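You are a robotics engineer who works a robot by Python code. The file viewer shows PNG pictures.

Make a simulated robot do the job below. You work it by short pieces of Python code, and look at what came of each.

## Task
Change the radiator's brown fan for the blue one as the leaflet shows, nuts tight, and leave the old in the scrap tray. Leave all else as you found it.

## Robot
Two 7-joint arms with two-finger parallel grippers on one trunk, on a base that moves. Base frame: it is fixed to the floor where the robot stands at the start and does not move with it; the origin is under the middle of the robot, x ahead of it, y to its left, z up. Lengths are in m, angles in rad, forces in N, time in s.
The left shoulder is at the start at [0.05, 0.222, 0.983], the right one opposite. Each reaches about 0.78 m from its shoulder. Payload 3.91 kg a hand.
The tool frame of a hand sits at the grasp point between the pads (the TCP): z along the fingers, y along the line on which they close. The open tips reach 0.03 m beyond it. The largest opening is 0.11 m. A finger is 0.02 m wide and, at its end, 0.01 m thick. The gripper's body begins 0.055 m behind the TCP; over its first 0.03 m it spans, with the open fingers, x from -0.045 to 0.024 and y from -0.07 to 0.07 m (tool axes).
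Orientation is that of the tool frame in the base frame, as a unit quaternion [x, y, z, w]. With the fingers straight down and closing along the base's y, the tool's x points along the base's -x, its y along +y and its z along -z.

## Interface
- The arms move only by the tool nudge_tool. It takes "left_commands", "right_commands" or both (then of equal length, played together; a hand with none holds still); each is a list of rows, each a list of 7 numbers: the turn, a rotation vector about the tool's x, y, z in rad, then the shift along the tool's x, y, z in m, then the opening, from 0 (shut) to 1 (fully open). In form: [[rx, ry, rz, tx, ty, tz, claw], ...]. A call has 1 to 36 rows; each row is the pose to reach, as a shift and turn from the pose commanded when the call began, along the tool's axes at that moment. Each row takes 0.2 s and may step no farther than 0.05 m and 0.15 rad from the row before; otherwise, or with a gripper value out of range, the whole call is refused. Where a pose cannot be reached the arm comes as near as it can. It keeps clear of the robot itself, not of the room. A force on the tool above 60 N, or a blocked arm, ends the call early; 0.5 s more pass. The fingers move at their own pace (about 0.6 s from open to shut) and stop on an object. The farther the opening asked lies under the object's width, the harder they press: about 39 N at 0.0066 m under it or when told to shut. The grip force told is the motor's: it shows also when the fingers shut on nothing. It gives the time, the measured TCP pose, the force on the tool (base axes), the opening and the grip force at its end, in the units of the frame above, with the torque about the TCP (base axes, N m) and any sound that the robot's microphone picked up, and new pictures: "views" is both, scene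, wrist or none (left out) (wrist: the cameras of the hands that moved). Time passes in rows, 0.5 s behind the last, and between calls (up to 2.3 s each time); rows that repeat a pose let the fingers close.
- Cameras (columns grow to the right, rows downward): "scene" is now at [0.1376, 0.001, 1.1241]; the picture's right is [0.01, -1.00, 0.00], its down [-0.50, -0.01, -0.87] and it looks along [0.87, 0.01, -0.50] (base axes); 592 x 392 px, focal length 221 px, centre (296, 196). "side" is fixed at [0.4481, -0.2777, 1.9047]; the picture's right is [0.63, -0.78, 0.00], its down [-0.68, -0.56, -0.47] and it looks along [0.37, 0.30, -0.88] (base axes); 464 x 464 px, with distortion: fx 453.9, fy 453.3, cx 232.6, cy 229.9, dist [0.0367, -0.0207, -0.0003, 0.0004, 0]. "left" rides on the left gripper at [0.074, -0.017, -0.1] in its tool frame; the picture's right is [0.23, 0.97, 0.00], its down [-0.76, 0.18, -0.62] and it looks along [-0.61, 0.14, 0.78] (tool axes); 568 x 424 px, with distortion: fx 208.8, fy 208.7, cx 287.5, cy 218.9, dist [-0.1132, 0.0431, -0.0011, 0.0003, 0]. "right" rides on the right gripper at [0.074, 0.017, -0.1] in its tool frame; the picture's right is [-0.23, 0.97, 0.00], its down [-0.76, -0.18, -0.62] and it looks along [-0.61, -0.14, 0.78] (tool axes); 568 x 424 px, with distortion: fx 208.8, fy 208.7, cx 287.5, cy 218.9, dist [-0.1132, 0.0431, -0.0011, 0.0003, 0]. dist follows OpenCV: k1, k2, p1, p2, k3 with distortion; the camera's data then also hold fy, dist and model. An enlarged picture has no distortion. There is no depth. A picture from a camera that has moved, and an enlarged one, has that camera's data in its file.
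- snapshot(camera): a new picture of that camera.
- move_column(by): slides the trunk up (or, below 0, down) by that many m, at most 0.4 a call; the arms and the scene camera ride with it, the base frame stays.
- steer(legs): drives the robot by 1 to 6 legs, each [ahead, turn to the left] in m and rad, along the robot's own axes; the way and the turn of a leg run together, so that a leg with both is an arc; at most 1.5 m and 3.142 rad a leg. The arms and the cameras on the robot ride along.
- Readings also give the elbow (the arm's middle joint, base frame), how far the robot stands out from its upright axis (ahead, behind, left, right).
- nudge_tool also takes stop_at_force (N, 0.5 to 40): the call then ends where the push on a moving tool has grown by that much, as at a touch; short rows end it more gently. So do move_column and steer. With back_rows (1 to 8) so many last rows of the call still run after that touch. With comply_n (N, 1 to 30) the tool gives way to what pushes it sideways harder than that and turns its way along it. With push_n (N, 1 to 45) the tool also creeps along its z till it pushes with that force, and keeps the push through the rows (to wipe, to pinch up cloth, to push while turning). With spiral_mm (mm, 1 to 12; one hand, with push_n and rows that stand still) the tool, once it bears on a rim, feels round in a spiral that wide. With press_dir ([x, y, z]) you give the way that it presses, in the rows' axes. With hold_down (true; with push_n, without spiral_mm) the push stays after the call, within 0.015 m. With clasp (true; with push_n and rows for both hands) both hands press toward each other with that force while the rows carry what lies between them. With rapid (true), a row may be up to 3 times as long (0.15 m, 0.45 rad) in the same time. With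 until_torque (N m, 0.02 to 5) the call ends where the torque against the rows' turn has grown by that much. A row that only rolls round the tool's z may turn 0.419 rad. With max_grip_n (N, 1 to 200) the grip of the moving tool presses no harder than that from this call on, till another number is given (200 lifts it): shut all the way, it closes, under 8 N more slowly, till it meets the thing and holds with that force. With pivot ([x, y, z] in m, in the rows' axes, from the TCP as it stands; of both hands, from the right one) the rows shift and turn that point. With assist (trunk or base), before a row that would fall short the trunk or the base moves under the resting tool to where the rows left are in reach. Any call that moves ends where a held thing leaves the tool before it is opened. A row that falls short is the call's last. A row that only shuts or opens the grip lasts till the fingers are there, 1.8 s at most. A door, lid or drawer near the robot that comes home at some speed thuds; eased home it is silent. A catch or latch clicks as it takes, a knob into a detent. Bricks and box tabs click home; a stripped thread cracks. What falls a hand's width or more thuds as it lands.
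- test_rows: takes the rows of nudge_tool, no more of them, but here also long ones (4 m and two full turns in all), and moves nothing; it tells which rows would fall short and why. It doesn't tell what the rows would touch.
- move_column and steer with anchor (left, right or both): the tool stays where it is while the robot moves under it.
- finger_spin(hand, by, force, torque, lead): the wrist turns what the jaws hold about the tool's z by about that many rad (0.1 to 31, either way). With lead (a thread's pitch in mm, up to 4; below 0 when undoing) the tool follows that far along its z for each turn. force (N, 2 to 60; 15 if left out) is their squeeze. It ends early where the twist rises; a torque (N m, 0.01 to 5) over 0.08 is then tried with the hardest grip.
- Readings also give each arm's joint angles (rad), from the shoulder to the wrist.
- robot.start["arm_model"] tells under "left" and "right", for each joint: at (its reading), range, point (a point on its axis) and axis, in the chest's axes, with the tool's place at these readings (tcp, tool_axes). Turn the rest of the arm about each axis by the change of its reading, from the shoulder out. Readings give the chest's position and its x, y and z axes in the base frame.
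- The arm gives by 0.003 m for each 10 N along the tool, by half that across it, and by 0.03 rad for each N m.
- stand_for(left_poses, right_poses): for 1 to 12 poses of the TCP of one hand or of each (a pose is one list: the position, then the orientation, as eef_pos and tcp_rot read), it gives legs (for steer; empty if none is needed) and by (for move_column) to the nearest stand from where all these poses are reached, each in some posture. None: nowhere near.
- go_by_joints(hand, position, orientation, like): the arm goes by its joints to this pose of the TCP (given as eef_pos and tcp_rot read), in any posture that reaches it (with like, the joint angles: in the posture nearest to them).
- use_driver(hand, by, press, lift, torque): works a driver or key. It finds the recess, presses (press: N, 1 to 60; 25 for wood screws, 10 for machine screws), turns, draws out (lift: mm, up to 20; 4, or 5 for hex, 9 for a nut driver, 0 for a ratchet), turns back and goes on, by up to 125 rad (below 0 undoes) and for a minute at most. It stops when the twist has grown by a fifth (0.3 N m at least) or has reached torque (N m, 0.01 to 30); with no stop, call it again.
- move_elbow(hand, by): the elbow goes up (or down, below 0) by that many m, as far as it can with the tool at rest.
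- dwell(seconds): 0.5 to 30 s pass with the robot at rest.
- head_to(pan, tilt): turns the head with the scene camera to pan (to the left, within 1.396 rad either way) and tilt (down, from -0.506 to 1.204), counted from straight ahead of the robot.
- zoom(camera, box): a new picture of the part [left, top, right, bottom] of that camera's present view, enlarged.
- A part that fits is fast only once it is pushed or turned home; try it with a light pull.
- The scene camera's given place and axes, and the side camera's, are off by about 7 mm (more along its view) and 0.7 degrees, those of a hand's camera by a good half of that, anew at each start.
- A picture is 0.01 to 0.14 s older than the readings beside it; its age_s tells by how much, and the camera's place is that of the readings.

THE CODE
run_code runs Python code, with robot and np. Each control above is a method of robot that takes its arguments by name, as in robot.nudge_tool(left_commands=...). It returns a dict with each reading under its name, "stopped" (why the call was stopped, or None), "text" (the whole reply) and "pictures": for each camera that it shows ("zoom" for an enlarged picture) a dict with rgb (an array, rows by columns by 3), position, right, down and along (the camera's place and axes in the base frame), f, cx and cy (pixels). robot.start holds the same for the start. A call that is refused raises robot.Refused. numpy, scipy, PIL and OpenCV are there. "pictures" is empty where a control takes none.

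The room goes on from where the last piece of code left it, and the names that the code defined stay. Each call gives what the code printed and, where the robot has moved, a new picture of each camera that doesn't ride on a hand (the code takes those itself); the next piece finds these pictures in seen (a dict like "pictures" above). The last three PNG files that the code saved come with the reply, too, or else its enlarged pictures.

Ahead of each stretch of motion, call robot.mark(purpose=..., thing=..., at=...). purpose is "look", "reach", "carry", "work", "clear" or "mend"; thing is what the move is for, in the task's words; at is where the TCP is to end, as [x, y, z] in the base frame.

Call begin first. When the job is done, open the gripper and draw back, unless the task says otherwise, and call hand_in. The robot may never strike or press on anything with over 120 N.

Request:
begin()

```text
The code runs in /workdir/runs/start0.
t: 0.0
left_eef_pos: [0.2926, 0.2783, 1.1663]
left_tcp_rot: [0.0, 1.0, 0.0, 0.001]
left_force: [0.5, -0.5, 0.5]
left_moment: [-0.01, -0.02, -0.01]
left_gripper_width: 0.1097
left_gripper_force: 0.1
left_joint angles: [-0.026, 2.442, 0.714, 1.539, -0.59, 2.011, -2.581]
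left_elbow: [0.0715, 0.4056, 1.2181]
right_eef_pos: [0.3967, -0.0665, 1.1023]
right_tcp_rot: [0.0, 1.0, -0.001, 0.0]
right_force: [0.0, 0.9, 0.6]
right_moment: [-0.02, 0.01, -0.02]
right_gripper_width: 0.1099
right_gripper_force: 0.1
right_joint angles: [2.22, 0.311, -1.449, 1.299, -1.012, 2.011, -1.986]
right_elbow: [0.2783, -0.2925, 1.1571]
trunk travel left (down, up): [-0.225, 0.257]
robot x, y, heading: [-0.0028, -0.0019, 0.001]
stands out: [0.443, 0.293, 0.478, 0.36]
chest position: [-0.0007, -0.0001, 0.9815]
chest axes: [[1.0, 0.0, 0.0], [0.0, 1.0, 0.0], [0.0, 0.0, 1.0]]
head pan, tilt: [0.01, 0.524]
at 0 s; pictures: scene, side
```

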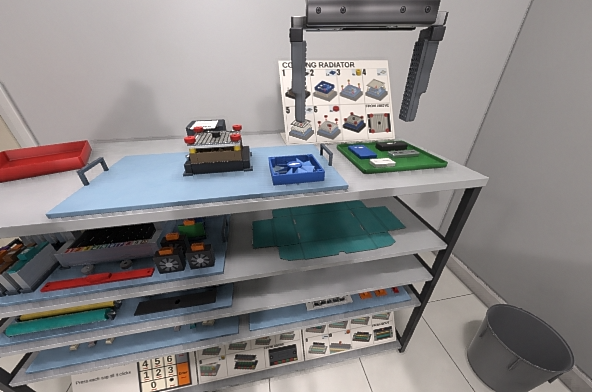

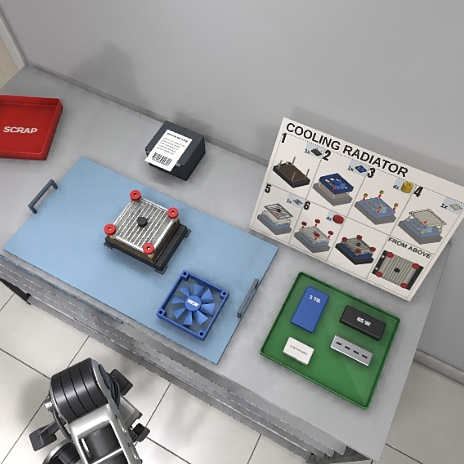

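```python
import numpy as np
from PIL import Image
print(robot.start.keys())
print(robot.start['text'] if 'text' in robot.start else '')
def save(p,name,scale=1):
    im=Image.fromarray(np.asarray(p['rgb']).astype(np.uint8))
    if scale!=1: im=im.resize((int(im.width*scale),int(im.height*scale)),Image.LANCZOS)
    im.save(name); return im.size
z=robot.zoom(camera='side',box=[245,110,464,310]); print(z.keys()); print({k:v for k,v in z['pictures']['zoom'].items() if k!='rgb'})
print(save(z['pictures']['zoom'],'a.png'))
z=robot.zoom(camera='side',box=[90,170,210,290]); save(z['pictures']['zoom'],'b.png')
z=robot.zoom(camera='scene',box=[170,105,270,185]); save(z['pictures']['zoom'],'c.png')
```

```text
dict_keys(['stopped', 'text', 't', 'left_eef_pos', 'left_tcp_rot', 'left_force', 'left_moment', 'left_gripper_width', 'left_gripper_force', 'left_joint angles', 'left_elbow', 'right_eef_pos', 'right_tcp_rot', 'right_force', 'right_moment', 'right_gripper_width', 'right_gripper_force', 'right_joint angles', 'right_elbow', 'trunk travel left (down, up)', 'robot x, y, heading', 'stands out', 'chest position', 'chest axes', 'head pan, tilt', 'pictures', 'arm_model'])
t: 0.0
left_eef_pos: [0.2926, 0.2783, 1.1663]
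left_tcp_rot: [0.0, 1.0, 0.0, 0.001]
left_force: [0.5, -0.5, 0.5]
left_moment: [-0.01, -0.02, -0.01]
left_gripper_width: 0.1097
left_gripper_force: 0.1
left_joint angles: [-0.026, 2.442, 0.714, 1.539, -0.59, 2.011, -2.581]
left_elbow: [0.0715, 0.4056, 1.2181]
right_eef_pos: [0.3967, -0.0665, 1.1023]
right_tcp_rot: [0.0, 1.0, -0.001, 0.0]
right_force: [0.0, 0.9, 0.6]
right_moment: [-0.02, 0.01, -0.02]
right_gripper_width: 0.1099
right_gripper_force: 0.1
right_joint angles: [2.22, 0.311, -1.449, 1.299, -1.012, 2.011, -1.986]
right_elbow: [0.2783, -0.2925, 1.1571]
trunk travel left (down, up): [-0.225, 0.257]
robot x, y, heading: [-0.0028, -0.0019, 0.001]
stands out: [0.443, 0.293, 0.478, 0.36]
chest position: [-0.0007, -0.0001, 0.9815]
chest axes: [[1.0, 0.0, 0.0], [0.0, 1.0, 0.0], [0.0, 0.0, 1.0]]
head pan, tilt: [0.01, 0.524]
dict_keys(['stopped', 'text', '2.14 times; it has an f, cx and cy of its own', 'pictures'])
{'position': array([ 0.4481, -0.2777,  1.9047]), 'right': array([ 0.6304, -0.7763,  0.    ]), 'down': array([-0.6844, -0.5558, -0.4719]), 'along': array([ 0.3663,  0.2975, -0.8817]), 'f': 970.5, 'cx': -26.6, 'cy': 274.3, 'age_s': 0.118}
(464, 464)
at 0 s; pictures: a.png, b.png, c.png
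```

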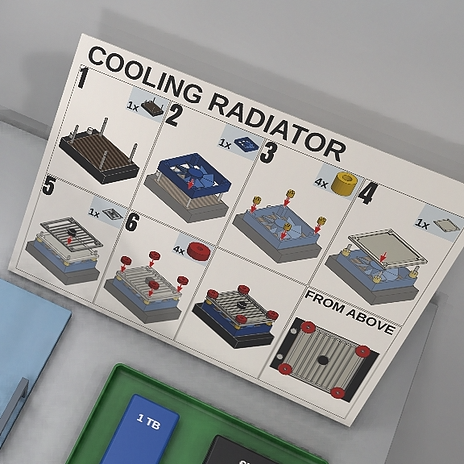

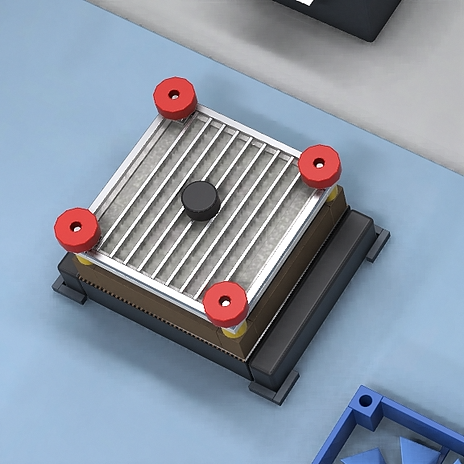

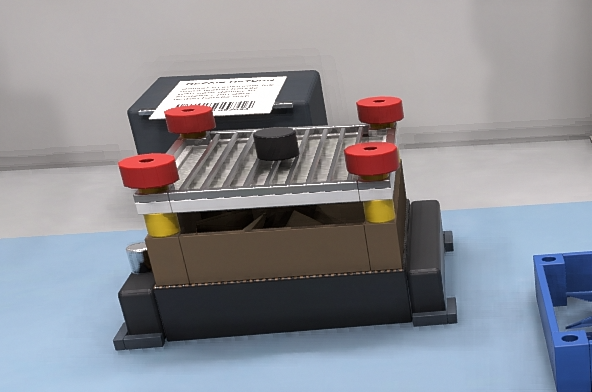

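```python
def Z(cam,box):
    return robot.zoom(camera=cam,box=box)['pictures']['zoom']
def mosaic(ims,name,cols=2):
    ims=[np.asarray(i['rgb'] if isinstance(i,dict) else i).astype(np.uint8) for i in ims]
    h=max(i.shape[0] for i in ims); w=max(i.shape[1] for i in ims)
    rows=(len(ims)+cols-1)//cols
    M=np.zeros((rows*h,cols*w,3),np.uint8)
    for k,i in enumerate(ims):
        r,c=divmod(k,cols); M[r*h:r*h+i.shape[0],c*w:c*w+i.shape[1]]=i
    Image.fromarray(M).save(name)
bs=[[260,130,330,200],[305,145,375,215],[350,160,420,230],[394,180,464,250],[250,180,320,250],[290,198,360,268],[327,215,397,285],[365,232,435,302]]
ims=[Z('side',b) for b in bs]
mosaic(ims[:4],'a.png'); mosaic(ims[4:],'b.png')
mosaic([Z('side',[150,265,235,350]),Z('side',[135,110,215,190]),Z('side',[0,85,85,170]),Z('side',[105,185,185,265])],'c.png')
```

```text
at 0 s; pictures: a.png, b.png, c.png
```

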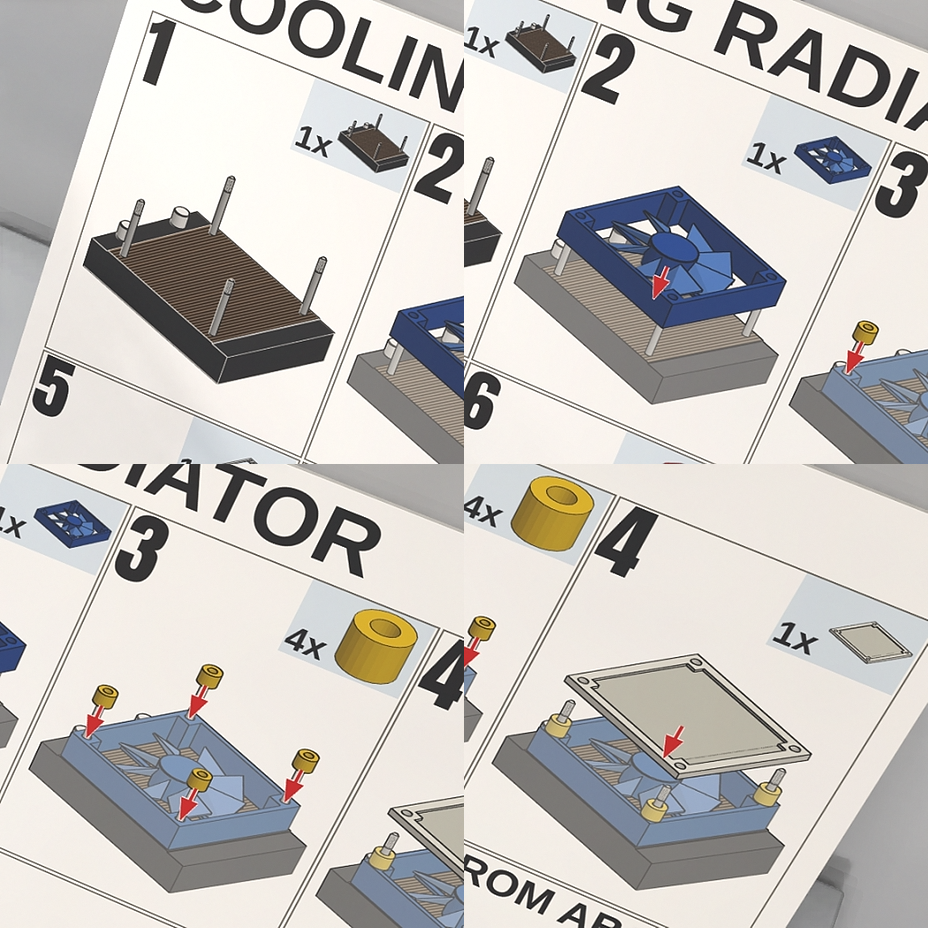

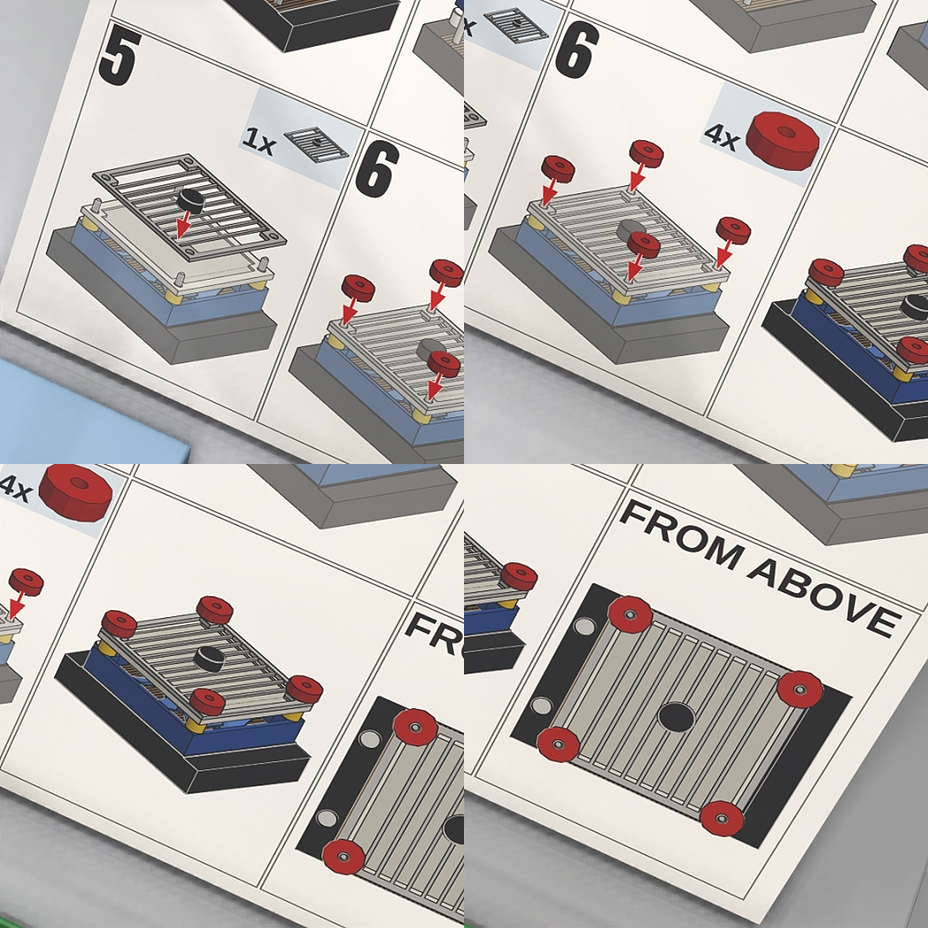

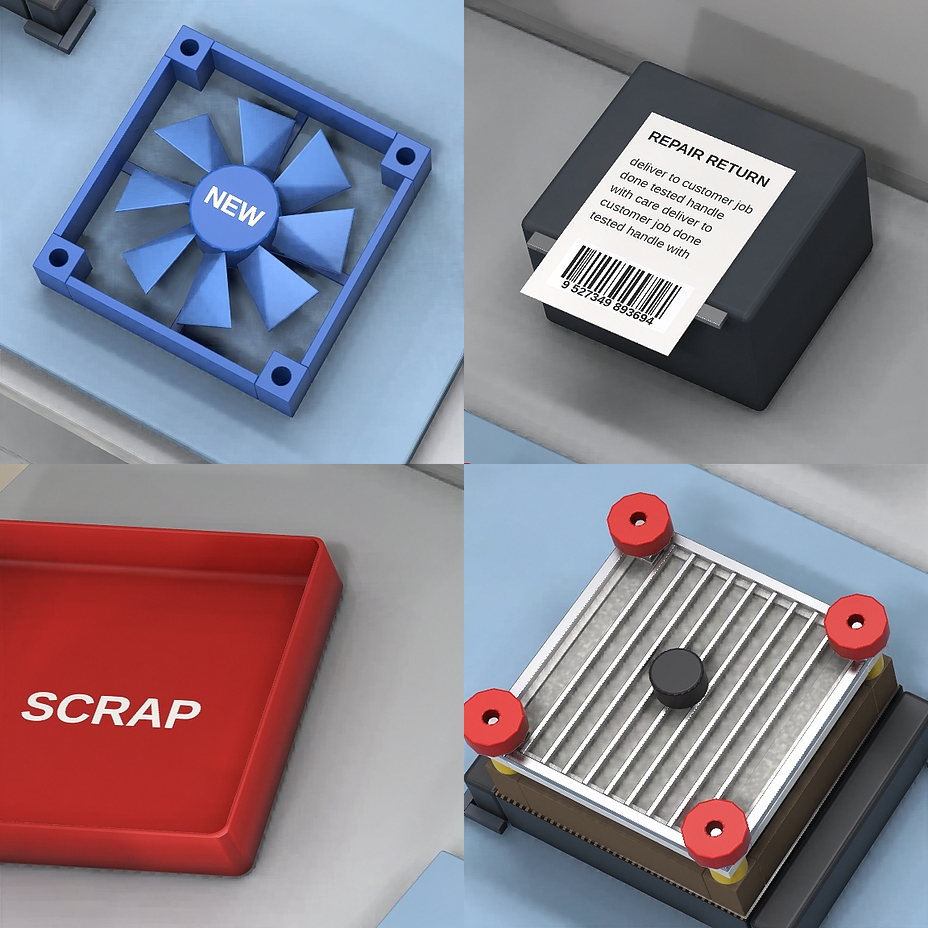

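```python
S1=Z('scene',[176,115,260,171]); S2=Z('scene',[255,143,339,199])
D1=Z('side',[100,180,196,276])
save(S1,'a.png',2); save(S2,'b.png',2); save(D1,'c.png',2)
for p in (S1,S2,D1): print({k:v for k,v in p.items() if k!='rgb'},p['rgb'].shape)
print({k:{kk:vv for kk,vv in v.items() if kk!='rgb'} for k,v in robot.start['pictures'].items()})
print(robot.start['arm_model'])
```

```text
{'position': array([1.3760e-01, 1.0000e-03, 1.1241e+00]), 'right': array([ 0.0103, -0.9999,  0.    ]), 'down': array([-0.4993, -0.0052, -0.8664]), 'along': array([ 0.8664,  0.009 , -0.4993]), 'f': 1546.4, 'cx': 842.0, 'cy': 567.0, 'age_s': 0.129} (392, 592, 3)
{'position': array([1.3760e-01, 1.0000e-03, 1.1241e+00]), 'right': array([ 0.0103, -0.9999,  0.    ]), 'down': array([-0.4993, -0.0052, -0.8664]), 'along': array([ 0.8664,  0.009 , -0.4993]), 'f': 1546.4, 'cx': 289.0, 'cy': 371.0, 'age_s': 0.129} (392, 592, 3)
{'position': array([ 0.4481, -0.2777,  1.9047]), 'right': array([ 0.6304, -0.7763,  0.    ]), 'down': array([-0.6844, -0.5558, -0.4719]), 'along': array([ 0.3663,  0.2975, -0.8817]), 'f': 2192.1, 'cx': 639.6, 'cy': 241.2, 'age_s': 0.118} (464, 464, 3)
{'scene': {'position': array([1.3760e-01, 1.0000e-03, 1.1241e+00]), 'right': array([ 0.0103, -0.9999,  0.    ]), 'down': array([-0.4993, -0.0052, -0.8664]), 'along': array([ 0.8664,  0.009 , -0.4993]), 'f': 220.9, 'cx': 296.0, 'cy': 196.0, 'age_s': 0.129}, 'right': {'position': array([ 0.3235, -0.0485,  1.203 ]), 'right': array([ 2.277e-01,  9.738e-01, -6.000e-04]), 'down': array([ 0.7618, -0.1778,  0.6228]), 'along': array([ 0.6065, -0.1423, -0.7824]), 'f': 208.8, 'cx': 287.5, 'cy': 218.9, 'fy': 208.7, 'dist': array([-0.1132,  0.0431, -0.0011,  0.0003,  0.    ]), 'model': 'radial', 'age_s': 0.112}, 'left': {'position': array([0.2202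, 0.2608, 1.2671]), 'right': array([-2.269e-01,  9.739e-01, -8.000e-04]), 'down': array([0.7605, 0.1777, 0.6245]), 'along': array([ 0.6083,  0.1411, -0.781 ]), 'f': 208.8, 'cx': 287.5, 'cy': 218.9, 'fy': 208.7, 'dist': array([-0.1132,  0.0431, -0.0011,  0.0003,  0.    ]), 'model': 'radial', 'age_s': 0.109}, 'side': {'position': array([ 0.4481, -0.2777,  1.9047]), 'right': array([ 0.6304, -0.7763,  0.    ]), 'down': array([-0.6844, -0.5558, -0.4719]), 'along': array([ 0.3663,  0.2975, -0.8817]), 'f': 453.9, 'cx': 232.6, 'cy': 229.9, 'fy': 453.3, 'dist': array([ 0.0367, -0.0207, -0.0003,  0.0004,  0.    ]), 'model': 'radial', 'age_s': 0.118}}
{'left': {'at': [-0.02618, 2.44154, 0.71454, 1.54008, -0.59027, 2.00992, -2.58099], 'range': [[-1.15192, 2.96706], [-0.40143, 2.56563], [-2.56563, 2.56563], [0.03491, 2.51327], [-2.86234, 2.86234], [-2.00713, 2.00713], [-3.00197, 3.00197]], 'point': [[0.05, 0.1578, 0.0], [0.05, 0.2222, 0.0], [0.0518, 0.2798, 0.0683], [0.0713, 0.4039, 0.2356], [0.1419, 0.3728, 0.2898], [0.292, 0.2785, 0.3732], [0.292, 0.2785, 0.3182]], 'axis': [[0.0, -1.0, 0.0], [0.9997, 0.0, -0.0262], [-0.02, -0.6442, -0.7646], [0.6423, 0.5778, -0.5036], [-0.7665, 0.4812, -0.4254], [0.5317, 0.847, 0.0001], [-0.0003, 0.0001, 1.0]], 'slides': [False, False, False, False, False, False, False], 'tcp': [0.292, 0.2785, 0.1832], 'tool_axes': [[-1.0, 0.0, -0.0003], [0.0, 1.0, -0.0001], [0.0003, -0.0001, -1.0]]}, 'right': {'at': [2.22023, 0.31102, -1.44827, 1.29887, -1.01264, 2.00992, -1.98601], 'range': [[-1.15192, 2.96706], [-0.40143, 2.56563], [-2.56563, 2.56563], [0.03491, 2.51327], [-2.86234, 2.86234], [-2.00713, 2.00713], [-3.00197, 3.00197]], 'point': [[0.05, -0.1578, 0.0], [0.05, -0.2222, 0.0], [0.1177, -0.2496, 0.0514], [0.279, -0.2944, 0.1769], [0.3264, -0.2291, 0.2257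], [0.398, -0.0669, 0.309], [0.398, -0.0669, 0.254]], 'axis': [[0.0, -1.0, 0.0], [0.6047, 0.0, -0.7965], [0.7583, -0.306, 0.5757], [-0.6299, -0.1164, 0.7679], [0.3655, 0.8279, 0.4254], [-0.9149, 0.4037, 0.0004], [-0.0003, 0.0003, -1.0]], 'slides': [False, False, False, False, False, False, False], 'tcp': [0.3979, -0.0669, 0.119], 'tool_axes': [[-1.0, 0.0003, 0.0003], [0.0003, 1.0, 0.0003], [-0.0003, 0.0003, -1.0]]}}
at 0 s; pictures: a.png, b.png, c.png
```

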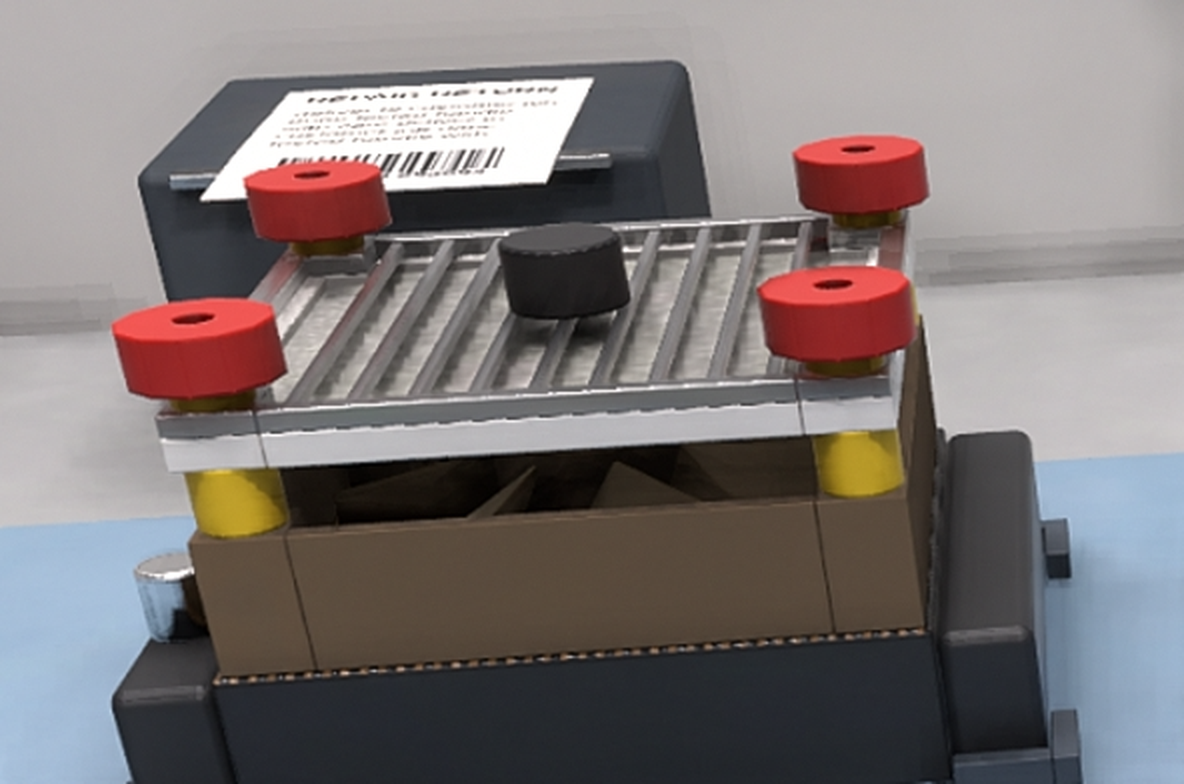

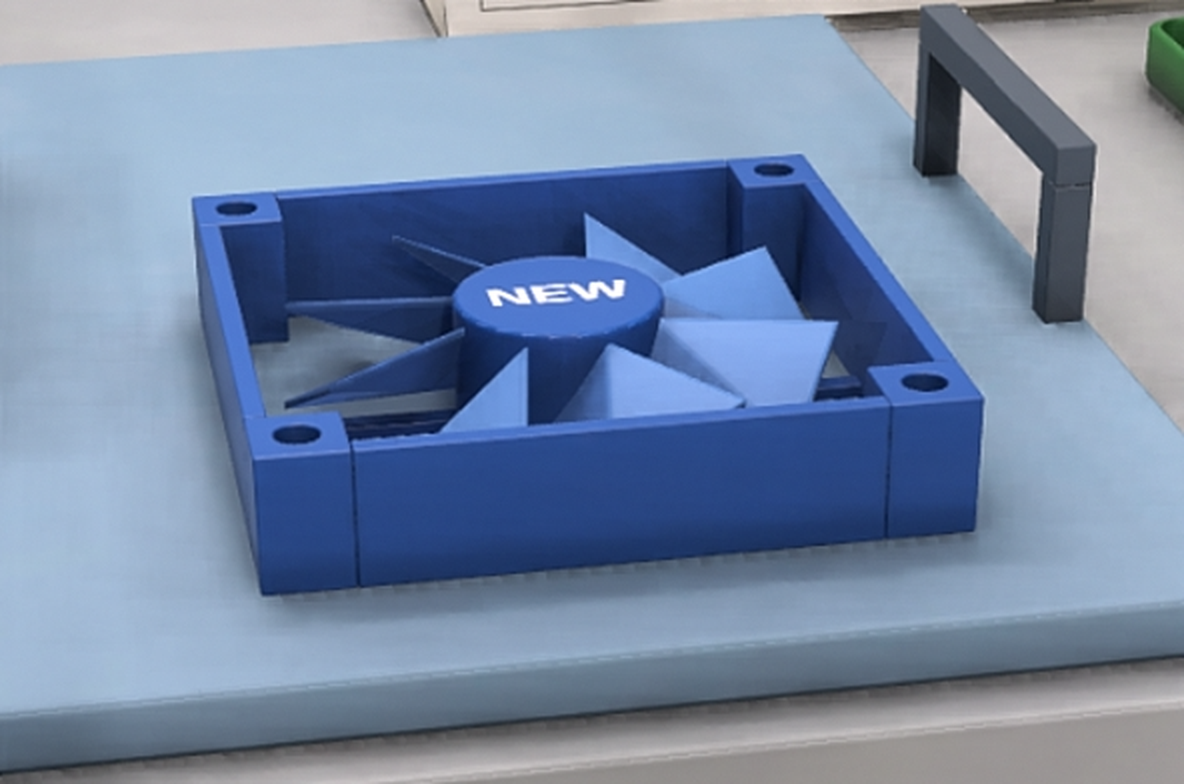

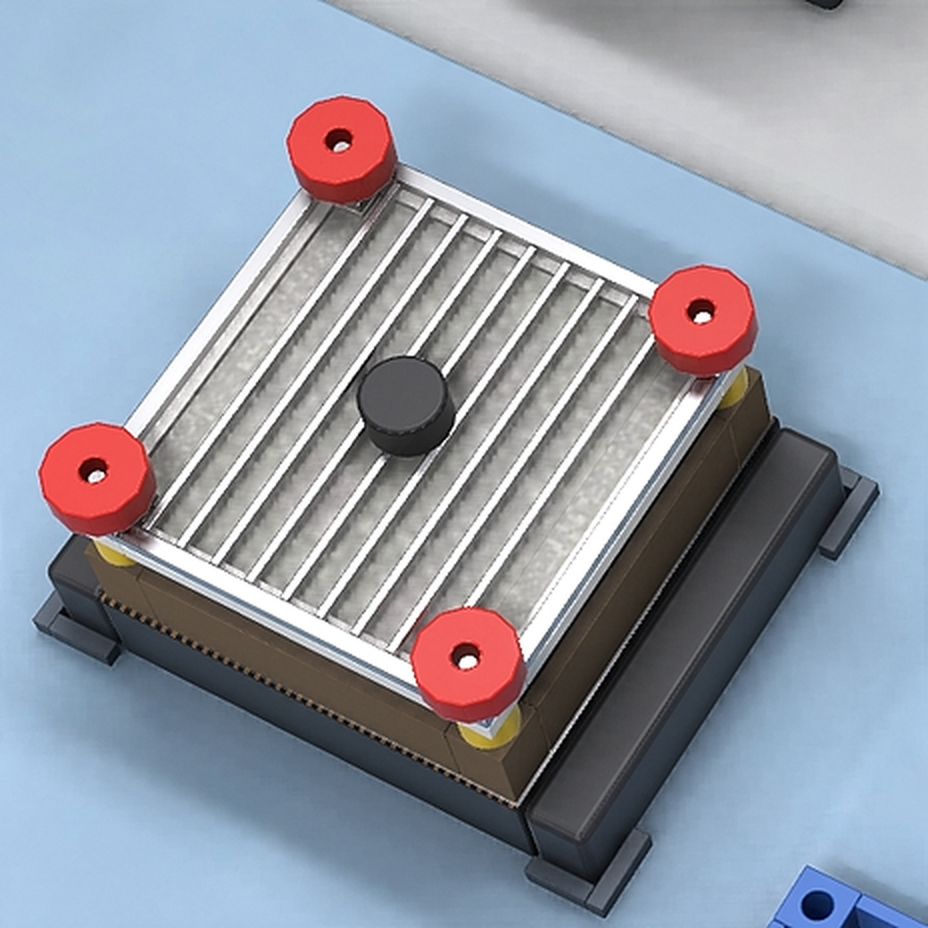

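```python
import cv2
from scipy.spatial.transform import Rotation as Rot
np.set_printoptions(precision=4,suppress=True,linewidth=160)
def ray(p,uv,s=1):
    u,v=uv[0]/s,uv[1]/s
    if 'dist' in p and p['dist'] is not None:
        K=np.array([[p['f'],0,p['cx']],[0,p.get('fy',p['f']),p['cy']],[0,0,1.]])
        x,y=cv2.undistortPointsIter(np.array([[[u,v]]],float),K,np.array(p['dist']),None,None,(3,100,1e-10))[0,0]
    else:
        x,y=(u-p['cx'])/p['f'],(v-p['cy'])/p['f']
    d=np.array(p['along'])+x*np.array(p['right'])+y*np.array(p['down'])
    return np.array(p['position'],float),d/np.linalg.norm(d)
def tri(rays):
    A=np.zeros((3,3));b=np.zeros(3)
    for o,d in rays:
        M=np.eye(3)-np.outer(d,d);A+=M;b+=M@o
    X=np.linalg.solve(A,b)
    return X,[round(float(np.linalg.norm(np.cross(X-o,d))),4) for o,d in rays]
def onz(p,uv,z,s=1):
    o,d=ray(p,uv,s); return o+d*(z-o[2])/d[2]
def proj(p,X):
    X=np.atleast_2d(X)-np.array(p['position'])
    x=X@np.array(p['right'])/(X@np.array(p['along'])); y=X@np.array(p['down'])/(X@np.array(p['along']))
    if 'dist' in p:
        k1,k2,p1,p2,k3=p['dist']; r2=x*x+y*y; g=1+k1*r2+k2*r2**2+k3*r2**3
        x,y=x*g+2*p1*x*y+p2*(r2+2*x*x), y*g+p1*(r2+2*y*y)+2*p2*x*y
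    return np.stack([p['cx']+p['f']*x,p['cy']+p.get('fy',p['f'])*y],1)
D2=Z('side',[150,265,235,350])
nS=dict(NL=(194,319),NR=(833,284),FL=(311,174),FR=(857,149),K=(563,238))
nD=dict(NL=(93,470),NR=(466,656),FL=(339,139),FR=(702,311),K=(402,393))
N={}
for k in nS:
    N[k],e=tri([ray(S1,nS[k],2),ray(D1,nD[k],2)]); print(k,N[k],e)
fS=dict(FL=(236,208),FR=(773,170),NL=(297,434),NR=(925,382)); fD=dict(FL=(189,47),FR=(405,156),NL=(58,258),NR=(281,376))
F={}
for k in fS:
    F[k],e=tri([ray(S2,fS[k],2),ray(D2,fD[k])]); print(k,F[k],e)
for D in (N,F):
    for a,b in (('NL','NR'),('FL','FR'),('NL','FL'),('NR','FR')):
        d=D[b]-D[a]; print(a,b,np.linalg.norm(d),np.degrees(np.arctan2(d[1],d[0])))
print('fan bottom corner',tri([ray(S2,(974,529),2),ray(D2,(293,416))]), 'top',tri([ray(S2,(982,396),2),ray(D2,(293,403))]))
mosaic([robot.start['pictures']['left'],robot.start['pictures']['right']],'a.png')
```

```text
NL [0.655  0.2565 0.9826] [0.0009, 0.0009]
NR [0.6755 0.1531 0.9832] [0.0014, 0.0014]
FL [0.7586 0.2774 0.983 ] [0.0012, 0.0012]
FR [0.779  0.1738 0.9835] [0.0016, 0.0016]
K [0.7172 0.2148 0.981 ] [0.0008, 0.0008]
FL [0.6971 0.0705 0.918 ] [0.0014, 0.0014]
FR [ 0.7175 -0.0327  0.9186] [0.0016, 0.0016]
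NL [0.5935 0.0497 0.9179] [0.0013, 0.0013]
NR [ 0.6144 -0.0534  0.9183] [0.0016, 0.0016]
NL NR 0.10538415081797625 -78.76759461660353
FL FR 0.10555598538035017 -78.87381486496155
NL FL 0.1057149523671766 11.399622819530606
NR FR 0.10551847090990163 11.306282495467515
NL NR 0.10524440128029133 -78.51323380878043
FL FR 0.1052188542828101 -78.78315214852809
NL FL 0.10564051514895434 11.355145802767167
NR FR 0.10514517554682087 11.369591045299117
fan bottom corner (array([ 0.6092, -0.0625,  0.8937]), [0.0015, 0.0015]) top (array([ 0.6096, -0.0633,  0.9176]), [0.0025, 0.0025])
at 0 s; pictures: a.png
```

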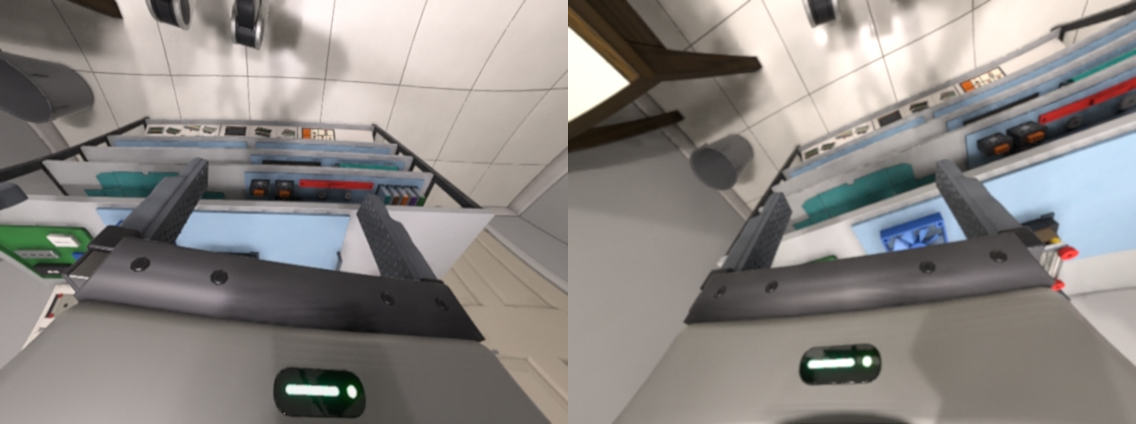

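```python
sc=robot.start['pictures']['scene']; sd=robot.start['pictures']['side']
save(sc,'a.png',2.5); save(sd,'b.png',2.5)
A=Z('side',[135,190,185,240]); B=Z('scene',[215,120,255,147]); mosaic([A,B],'c.png')
```

```text
at 0 s; pictures: a.png, b.png, c.png
```

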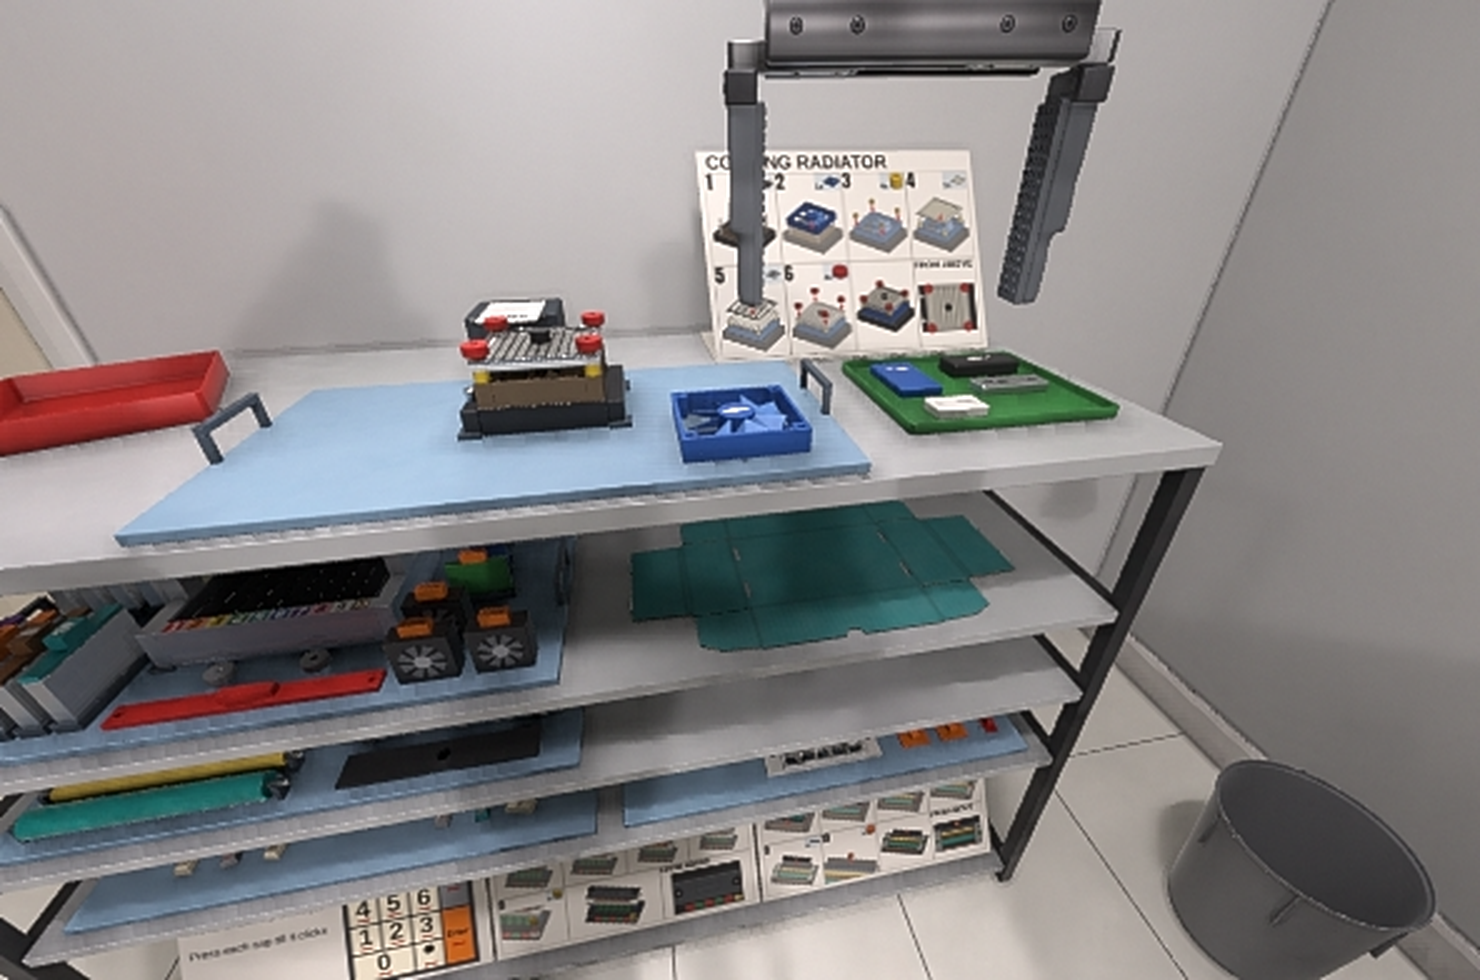

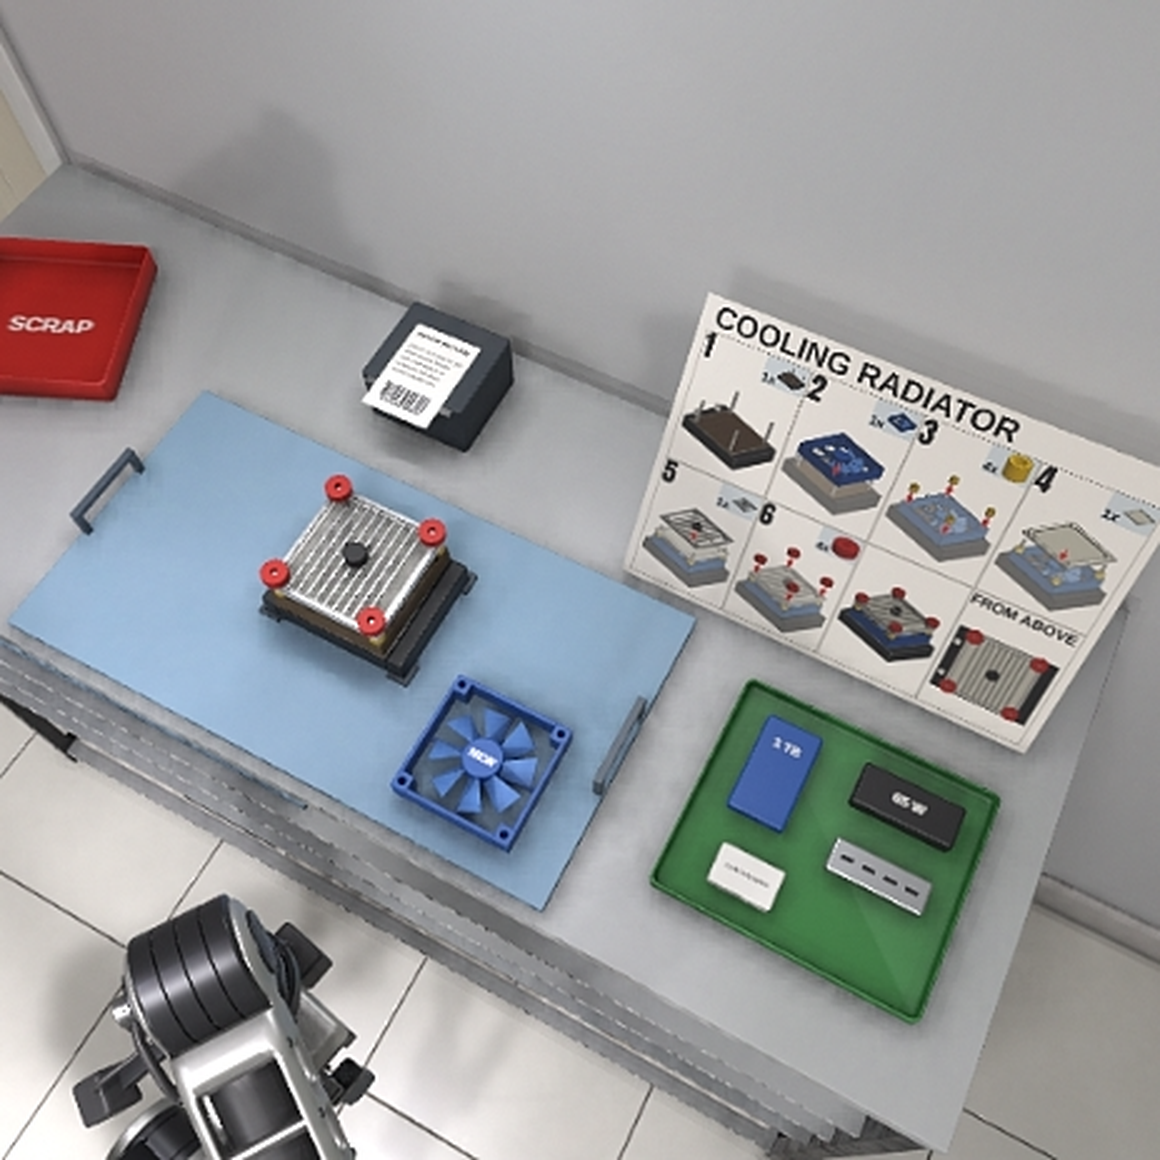

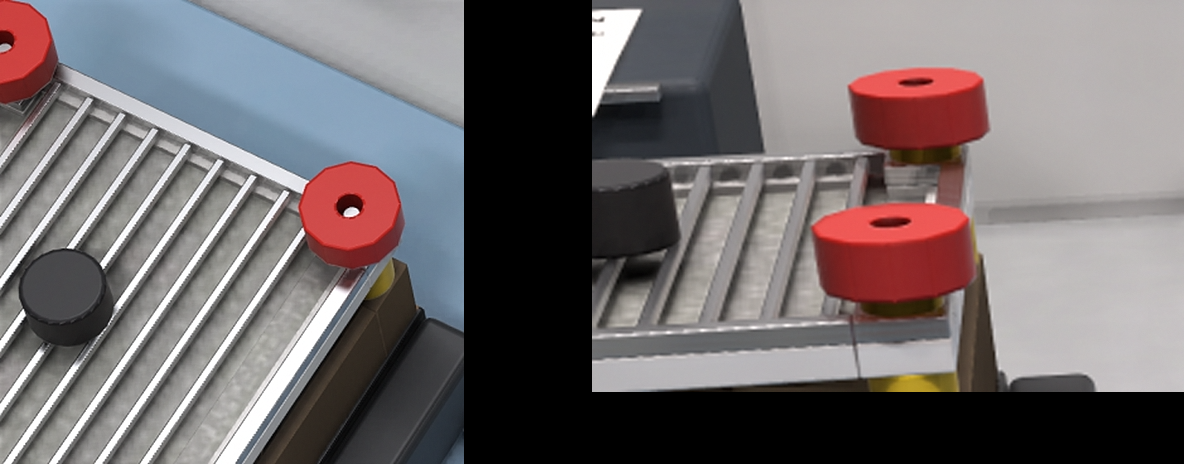

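```python
TH=np.radians(11.3); C0=np.mean([N[k] for k in('NL','NR','FL','FR')],0); print(C0)
U=np.array([np.cos(TH),np.sin(TH),0]);V=np.array([-np.sin(TH),np.cos(TH),0])
def tb(X): d=np.array(X)-C0; return np.array([d@U,d@V,X[2]])
def bw(u,v,z): p=C0+u*U+v*V; p[2]=z; return p
pts={'matNL':((116,540),(9,623)),'matNR':((870,465),(543,909)),'matFL':((312,391),(207,390)),'matFR':((783,362),(697,620)),
'shelfNR':((1221,444),(943,1152)),'trayFRtop':((220,352),(148,246)),'trayNRtop':((207,396),(108,388)),'hL1':((197,428),(72,514)),'hL2':((255,394),(129,450)),'hR1':((829,384),(598,782)),'hR2':((806,360),(643,697)),'leafTL':((696,151),(709,293)),'leafBL':((716,358),(624,570))}
for k,(a,b) in pts.items():
    X,e=tri([ray(sc,a,2.5),ray(sd,b,2.5)]); print(k,X,tb(X),e)
for uv in [(0,237),(0,386),(50,326)]: print(uv,tb(onz(sd,uv,0.915 if uv[0]==0 else 0.89,2.5)))
for uv in [(0,380),(0,424)]: print(uv,tb(onz(sc,uv,0.915,2.5)))
print('shelf edge',tb(onz(sc,(0,569),0.885,2.5)),tb(onz(sc,(600,507),0.885,2.5)))
print('robot',tb(np.zeros(3)), 'fan',tb(np.mean(list(F.values()),0)))
print('printer',tb(onz(sd,(465,450),0.885,2.5)),tb(onz(sd,(363,402),0.94,2.5)))
r=robot.snapshot(camera='scene')
```

```text
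[0.717  0.2152 0.9831]
matNL [0.4725 0.4718 0.8851] [-0.1895  0.2995  0.8851] [0.0001, 0.0001]
matNR [ 0.5918 -0.1162  0.889 ] [-0.1877 -0.3005  0.889 ] [0.002, 0.002]
matFL [0.7888 0.5375 0.8871] [0.1336 0.3019 0.8871] [0.0024, 0.0024]
matFR [ 0.9026 -0.0541  0.891 ] [ 0.1292 -0.3005  0.891 ] [0.0026, 0.0026]
shelfNR [ 0.6499 -0.4833  0.8848] [-0.2027 -0.6718  0.8848] [0.0022, 0.0022]
trayFRtop [0.8808 0.7234 0.9104] [0.2602 0.4662 0.9104] [0.0014, 0.0014]
trayNRtop [0.7172 0.6021 0.9077] [0.076  0.3793 0.9077] [0.0007, 0.0007]
hL1 [0.5871 0.491  0.9262] [-0.0734  0.2959  0.9262] [0.0007, 0.0007]
hL2 [0.6738 0.5065 0.9264] [0.0147 0.2941 0.9264] [0.001, 0.001]
hR1 [ 0.7012 -0.0894  0.9287] [-0.0752 -0.2956  0.9287] [0.0021, 0.0021]
hR2 [ 0.7904 -0.0722  0.9282] [ 0.0156 -0.2962  0.9282] [0.0008, 0.0008]
leafTL [1.0486 0.0698 1.1484] [ 0.2966 -0.2075  1.1484] [0.0028, 0.0028]
leafBL [0.8991 0.0378 0.8967] [ 0.1438 -0.2097  0.8967] [0.005, 0.005]
(0, 237) [0.1877 0.6227 0.915 ]
(0, 386) [0.0207 0.4774 0.915 ]
(50, 326) [0.1226 0.508  0.89  ]
(0, 380) [0.1566 0.6312 0.915 ]
(0, 424) [0.0022 0.5082 0.915 ]
shelf edge [-0.2149  0.3519  0.885 ] [-0.2086 -0.0552  0.885 ]
robot [-0.7453 -0.0705  0.    ] fan [-0.1007 -0.1906  0.9182]
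printer [0.1994 0.0067 0.885 ] [0.1716 0.1083 0.94  ]
at 0 s; pictures: none, as the robot has not moved
```

```python
L=robot.start['pictures']['left'];R_=robot.start['pictures']['right']
print(onz(L,(247,47),0.06),onz(L,(172,27),0.06),onz(R_,(255,24),0.06))
mosaic([Z('left',[100,0,400,150]),Z('right',[120,0,420,150])],'a.png')
def Rdown(yaw):  # tool x = -(heading dir), closing along heading's left
    return Rot.from_euler('z',yaw)*Rot.from_quat([0,1,0,0])
q=Rdown(TH).as_quat()
def P(u,v,z,q=q): return list(bw(u,v,z))+list(q)
h=0.0525
for name,kw in {'left all':dict(left_poses=[P(a*h,b*h,1.0) for a in(-1,1) for b in(-1,1)]),
 'right all':dict(right_poses=[P(a*h,b*h,1.0) for a in(-1,1) for b in(-1,1)]),
 'both':dict(left_poses=[P(a*h,h,1.0) for a in(-1,1)]+[P(0.07,0.48,0.97)],right_poses=[P(a*h,-h,1.0) for a in(-1,1)]),
 'left all+tray':dict(left_poses=[P(a*h,b*h,1.0) for a in(-1,1) for b in(-1,1)]+[P(0.07,0.48,0.97),P(-0.1,-0.19,0.93)]),
 'far':dict(left_poses=[P(0.2,0,1.0)]),
 }.items():
    try: print(name,robot.stand_for(**kw)['text'])
    except Exception as e: print(name,e)
```

```text
[0.2097 0.0643 0.06  ] [ 0.2124 -0.2709  0.06  ] [ 0.1652 -0.152   0.06  ]
left all legs: [[0.225, 0.0], [0.0, -0.262]]
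by: 0.1
right all legs: [[0.0, 0.321], [0.2372, 0.0], [0.0, 0.726]]
by: 0.0
both legs: None
by: None
left all+tray legs: [[0.0, 0.321], [0.2372, 0.0], [0.0, -0.583]]
by: 0.2
far legs: [[0.0, 0.321], [0.2372, 0.0], [0.0, -1.368]]
by: 0.2
at 0 s; pictures: scene, side, a.png
```

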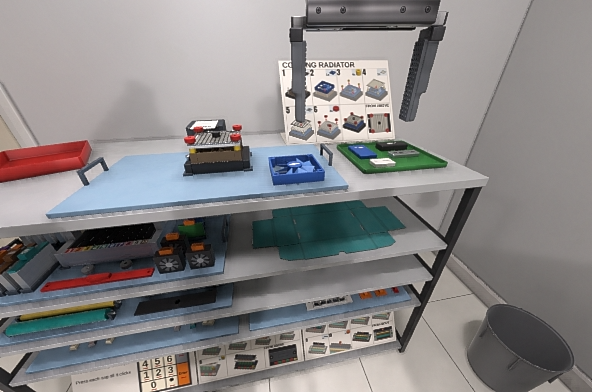

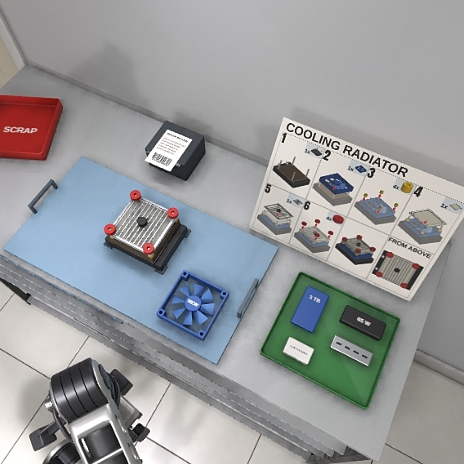

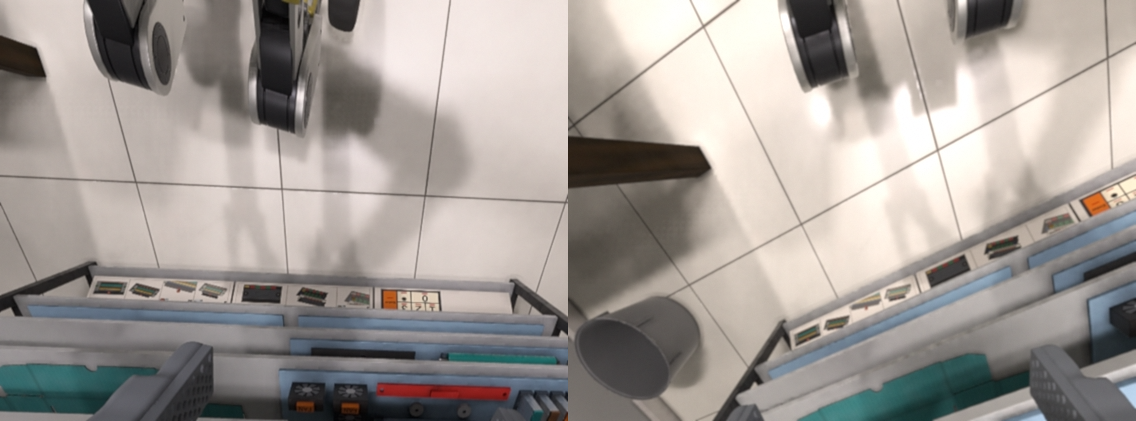

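```python
zl=Z('left',[100,0,400,150]); zr=Z('right',[120,0,420,150])
print('Lknee',tri([ray(zl,(280,133)),ray(zr,(418,38))]),'Rknee',tri([ray(zl,(137,88)),ray(zr,(258,86))]))
AM=robot.start['arm_model']
def fk(hand,q):
    m=AM[hand]; Rm=np.eye(3); t=np.zeros(3); pts=[];axs=[]
    for i in range(7):
        a=np.array(m['axis'][i]);a/=np.linalg.norm(a);p=np.array(m['point'][i])
        pts.append(Rm@p+t);axs.append(Rm@a)
        Ri=Rot.from_rotvec(a*(q[i]-m['at'][i])).as_matrix()
        t=t+Rm@(p-Ri@p); Rm=Rm@Ri
    return Rm@np.array(m['tcp'])+t, Rm@np.array(m['tool_axes']).T, np.array(pts),np.array(axs)
from scipy.optimize import least_squares
def ik(hand,p,Rt,q0,w=0.002):
    lo,hi=np.array(AM[hand]['range']).T
    q0=np.clip(q0,lo+1e-3,hi-1e-3); mid=(lo+hi)/2
    def f(q):
        a,b,_,_=fk(hand,q)
        return np.r_[a-p,0.3*Rot.from_matrix(b@Rt.T).as_rotvec(),w*((q-mid)/(hi-lo)*2)**3]
    s=least_squares(f,q0,bounds=(lo,hi),max_nfev=60)
    return s.x,np.linalg.norm(s.fun[:6])
for su,sv,col in[(-0.47,0,0.12),(-0.47,0,0.2)]:
  print('stand',su,sv,col)
  for hand,tg in (('right',[(h,h,1.0,0),(h,-h,1.0,0),(-h,h,1.0,0),(-h,-h,1.0,0),(h,h,1.05,0),(-0.14,0,0.925,0),(-0.1,-0.25,0.93,0),(0,-0.06,1.05,0)]),('left',[(h,-h,1.0,0),(0,0,1.0,0),(0.05,0.2,0.93,0),(-0.1,0.2,0.93,0),(0.048,0.465,0.93,25-90),(0.1,0.43,0.93,25)])):
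    for u,v,z,yaw in tg:
        qq,e=ik(hand,np.array([u-su,v-sv,z-0.9815-col]),Rdown(np.radians(yaw)).as_matrix(),np.array([1.2,0.5,0.8 if hand=='left' else -0.8,1.0,0,1.5,-1 if hand=='right' else 1]))
        print(hand,(u,v,z,yaw),qq.round(2),round(e,4),fk(hand,qq)[2][3].round(2))
```

```text
Lknee (array([0.2186, 0.1232, 0.4104]), [0.003, 0.003]) Rknee (array([ 0.2137, -0.1197,  0.3999]), [0.0007, 0.0007])
stand -0.47 0 0.12
right (0.0525, 0.0525, 1.0, 0) [ 1.82 -0.12 -1.71  0.81 -1.27  1.62 -2.22] 0.0 [ 0.33 -0.17  0.07]
right (0.0525, -0.0525, 1.0, 0) [ 1.87  0.23 -1.77  1.17 -1.25  1.57 -2.22] 0.0 [ 0.33 -0.27  0.08]
right (-0.0525, 0.0525, 1.0, 0) [ 1.94  0.07 -1.74  1.44 -1.18  1.49 -1.82] 0.0 [ 0.33 -0.22  0.1 ]
right (-0.0525, -0.0525, 1.0, 0) [ 1.97  0.4  -1.77  1.71 -1.21  1.49 -1.88] 0.0 [ 0.31 -0.32  0.11]
right (0.0525, 0.0525, 1.05, 0) [ 1.91 -0.17 -1.71  0.7  -1.2   1.7  -2.27] 0.0 [ 0.32 -0.15  0.09]
right (-0.14, 0, 0.925, 0) [ 1.83  0.27 -1.77  1.97 -1.39  1.36 -1.49] 0.0 [ 0.33 -0.28  0.07]
right (-0.1, -0.25, 0.93, 0) [ 1.74  1.12 -1.7   2.12 -1.5   1.55 -2.15] 0.0 [ 0.2  -0.48  0.02]
right (0, -0.06, 1.05, 0) [ 2.03  0.33 -1.78  1.41 -1.13  1.59 -2.1 ] 0.0 [ 0.31 -0.3   0.12]
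left (0.0525, -0.0525, 1.0, 0) [ 1.93 -0.4   2.57  0.49  0.87  1.61  3.  ] 0.1454 [0.32 0.12 0.08]
left (0, 0, 1.0, 0) [ 1.63 -0.4   0.96  0.38  2.22  2.01  3.  ] 0.1567 [0.33 0.12 0.03]
left (0.05, 0.2, 0.93, 0) [ 1.1  -0.4   0.63  1.22  2.3   2.01  2.72] 0.0419 [ 0.31  0.12 -0.11]
left (-0.1, 0.2, 0.93, 0) [ 0.26 -0.4   0.1   2.15  2.56  2.01  2.73] 0.1311 [ 0.14  0.11 -0.26]
left (0.048, 0.465, 0.93, -65) [ 1.76 -0.01  1.85  1.04  1.26  1.43  1.02] 0.0 [0.34 0.24 0.05]
left (0.1, 0.43, 0.93, 25) [1.66 0.02 1.71 0.74 1.41 1.54 2.83] 0.0 [0.35 0.25 0.02]
stand -0.47 0 0.2
right (0.0525, 0.0525, 1.0, 0) [ 1.65 -0.1  -1.71  0.88 -1.42  1.51 -2.17] 0.0 [ 0.34 -0.17  0.02]
right (0.0525, -0.0525, 1.0, 0) [ 1.7   0.25 -1.75  1.23 -1.4   1.47 -2.18] 0.0 [ 0.34 -0.28  0.03]
right (-0.0525, 0.0525, 1.0, 0) [ 1.75  0.07 -1.76  1.48 -1.38  1.42 -1.76] 0.0 [ 0.34 -0.22  0.05]
right (-0.0525, -0.0525, 1.0, 0) [ 1.77  0.41 -1.78  1.76 -1.41  1.41 -1.83] 0.0 [ 0.33 -0.32  0.05]
right (0.0525, 0.0525, 1.05, 0) [ 1.76 -0.11 -1.71  0.85 -1.32  1.57 -2.19] 0.0 [ 0.34 -0.17  0.05]
right (-0.14, 0, 0.925, 0) [ 1.6   0.26 -1.83  1.94 -1.64  1.33 -1.45] 0.0 [ 0.34 -0.28  0.  ]
right (-0.1, -0.25, 0.93, 0) [ 1.46  1.11 -1.66  2.1  -1.71  1.43 -2.14] 0.0 [ 0.2  -0.48 -0.02]
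right (0, -0.06, 1.05, 0) [ 1.86  0.36 -1.78  1.51 -1.3   1.49 -2.03] 0.0 [ 0.32 -0.31  0.08]
left (0.0525, -0.0525, 1.0, 0) [ 1.02 -0.4   0.1   1.03  2.86  2.01  3.  ] 0.1481 [ 0.29  0.11 -0.13]
left (0, 0, 1.0, 0) [ 0.72 -0.4  -0.01  1.43  2.83  2.01  3.  ] 0.1338 [ 0.25  0.11 -0.19]
left (0.05, 0.2, 0.93, 0) [ 0.84 -0.4   0.46  1.38  2.47  2.01  2.77] 0.0032 [ 0.27  0.11 -0.17]
left (-0.1, 0.2, 0.93, 0) [ 0.19 -0.4   0.14  2.09  2.62  2.01  2.76] 0.0743 [ 0.12  0.11 -0.27]
left (0.048, 0.465, 0.93, -65) [ 1.57 -0.01  1.82  1.02  1.44  1.36  1.01] 0.0 [ 0.35  0.24 -0.  ]
left (0.1, 0.43, 0.93, 25) [1.5  0.03 1.7  0.71 1.52 1.43 2.84] 0.0 [ 0.35  0.25 -0.02]
at 0 s; pictures: 032_zoom.png, 033_zoom.png
```

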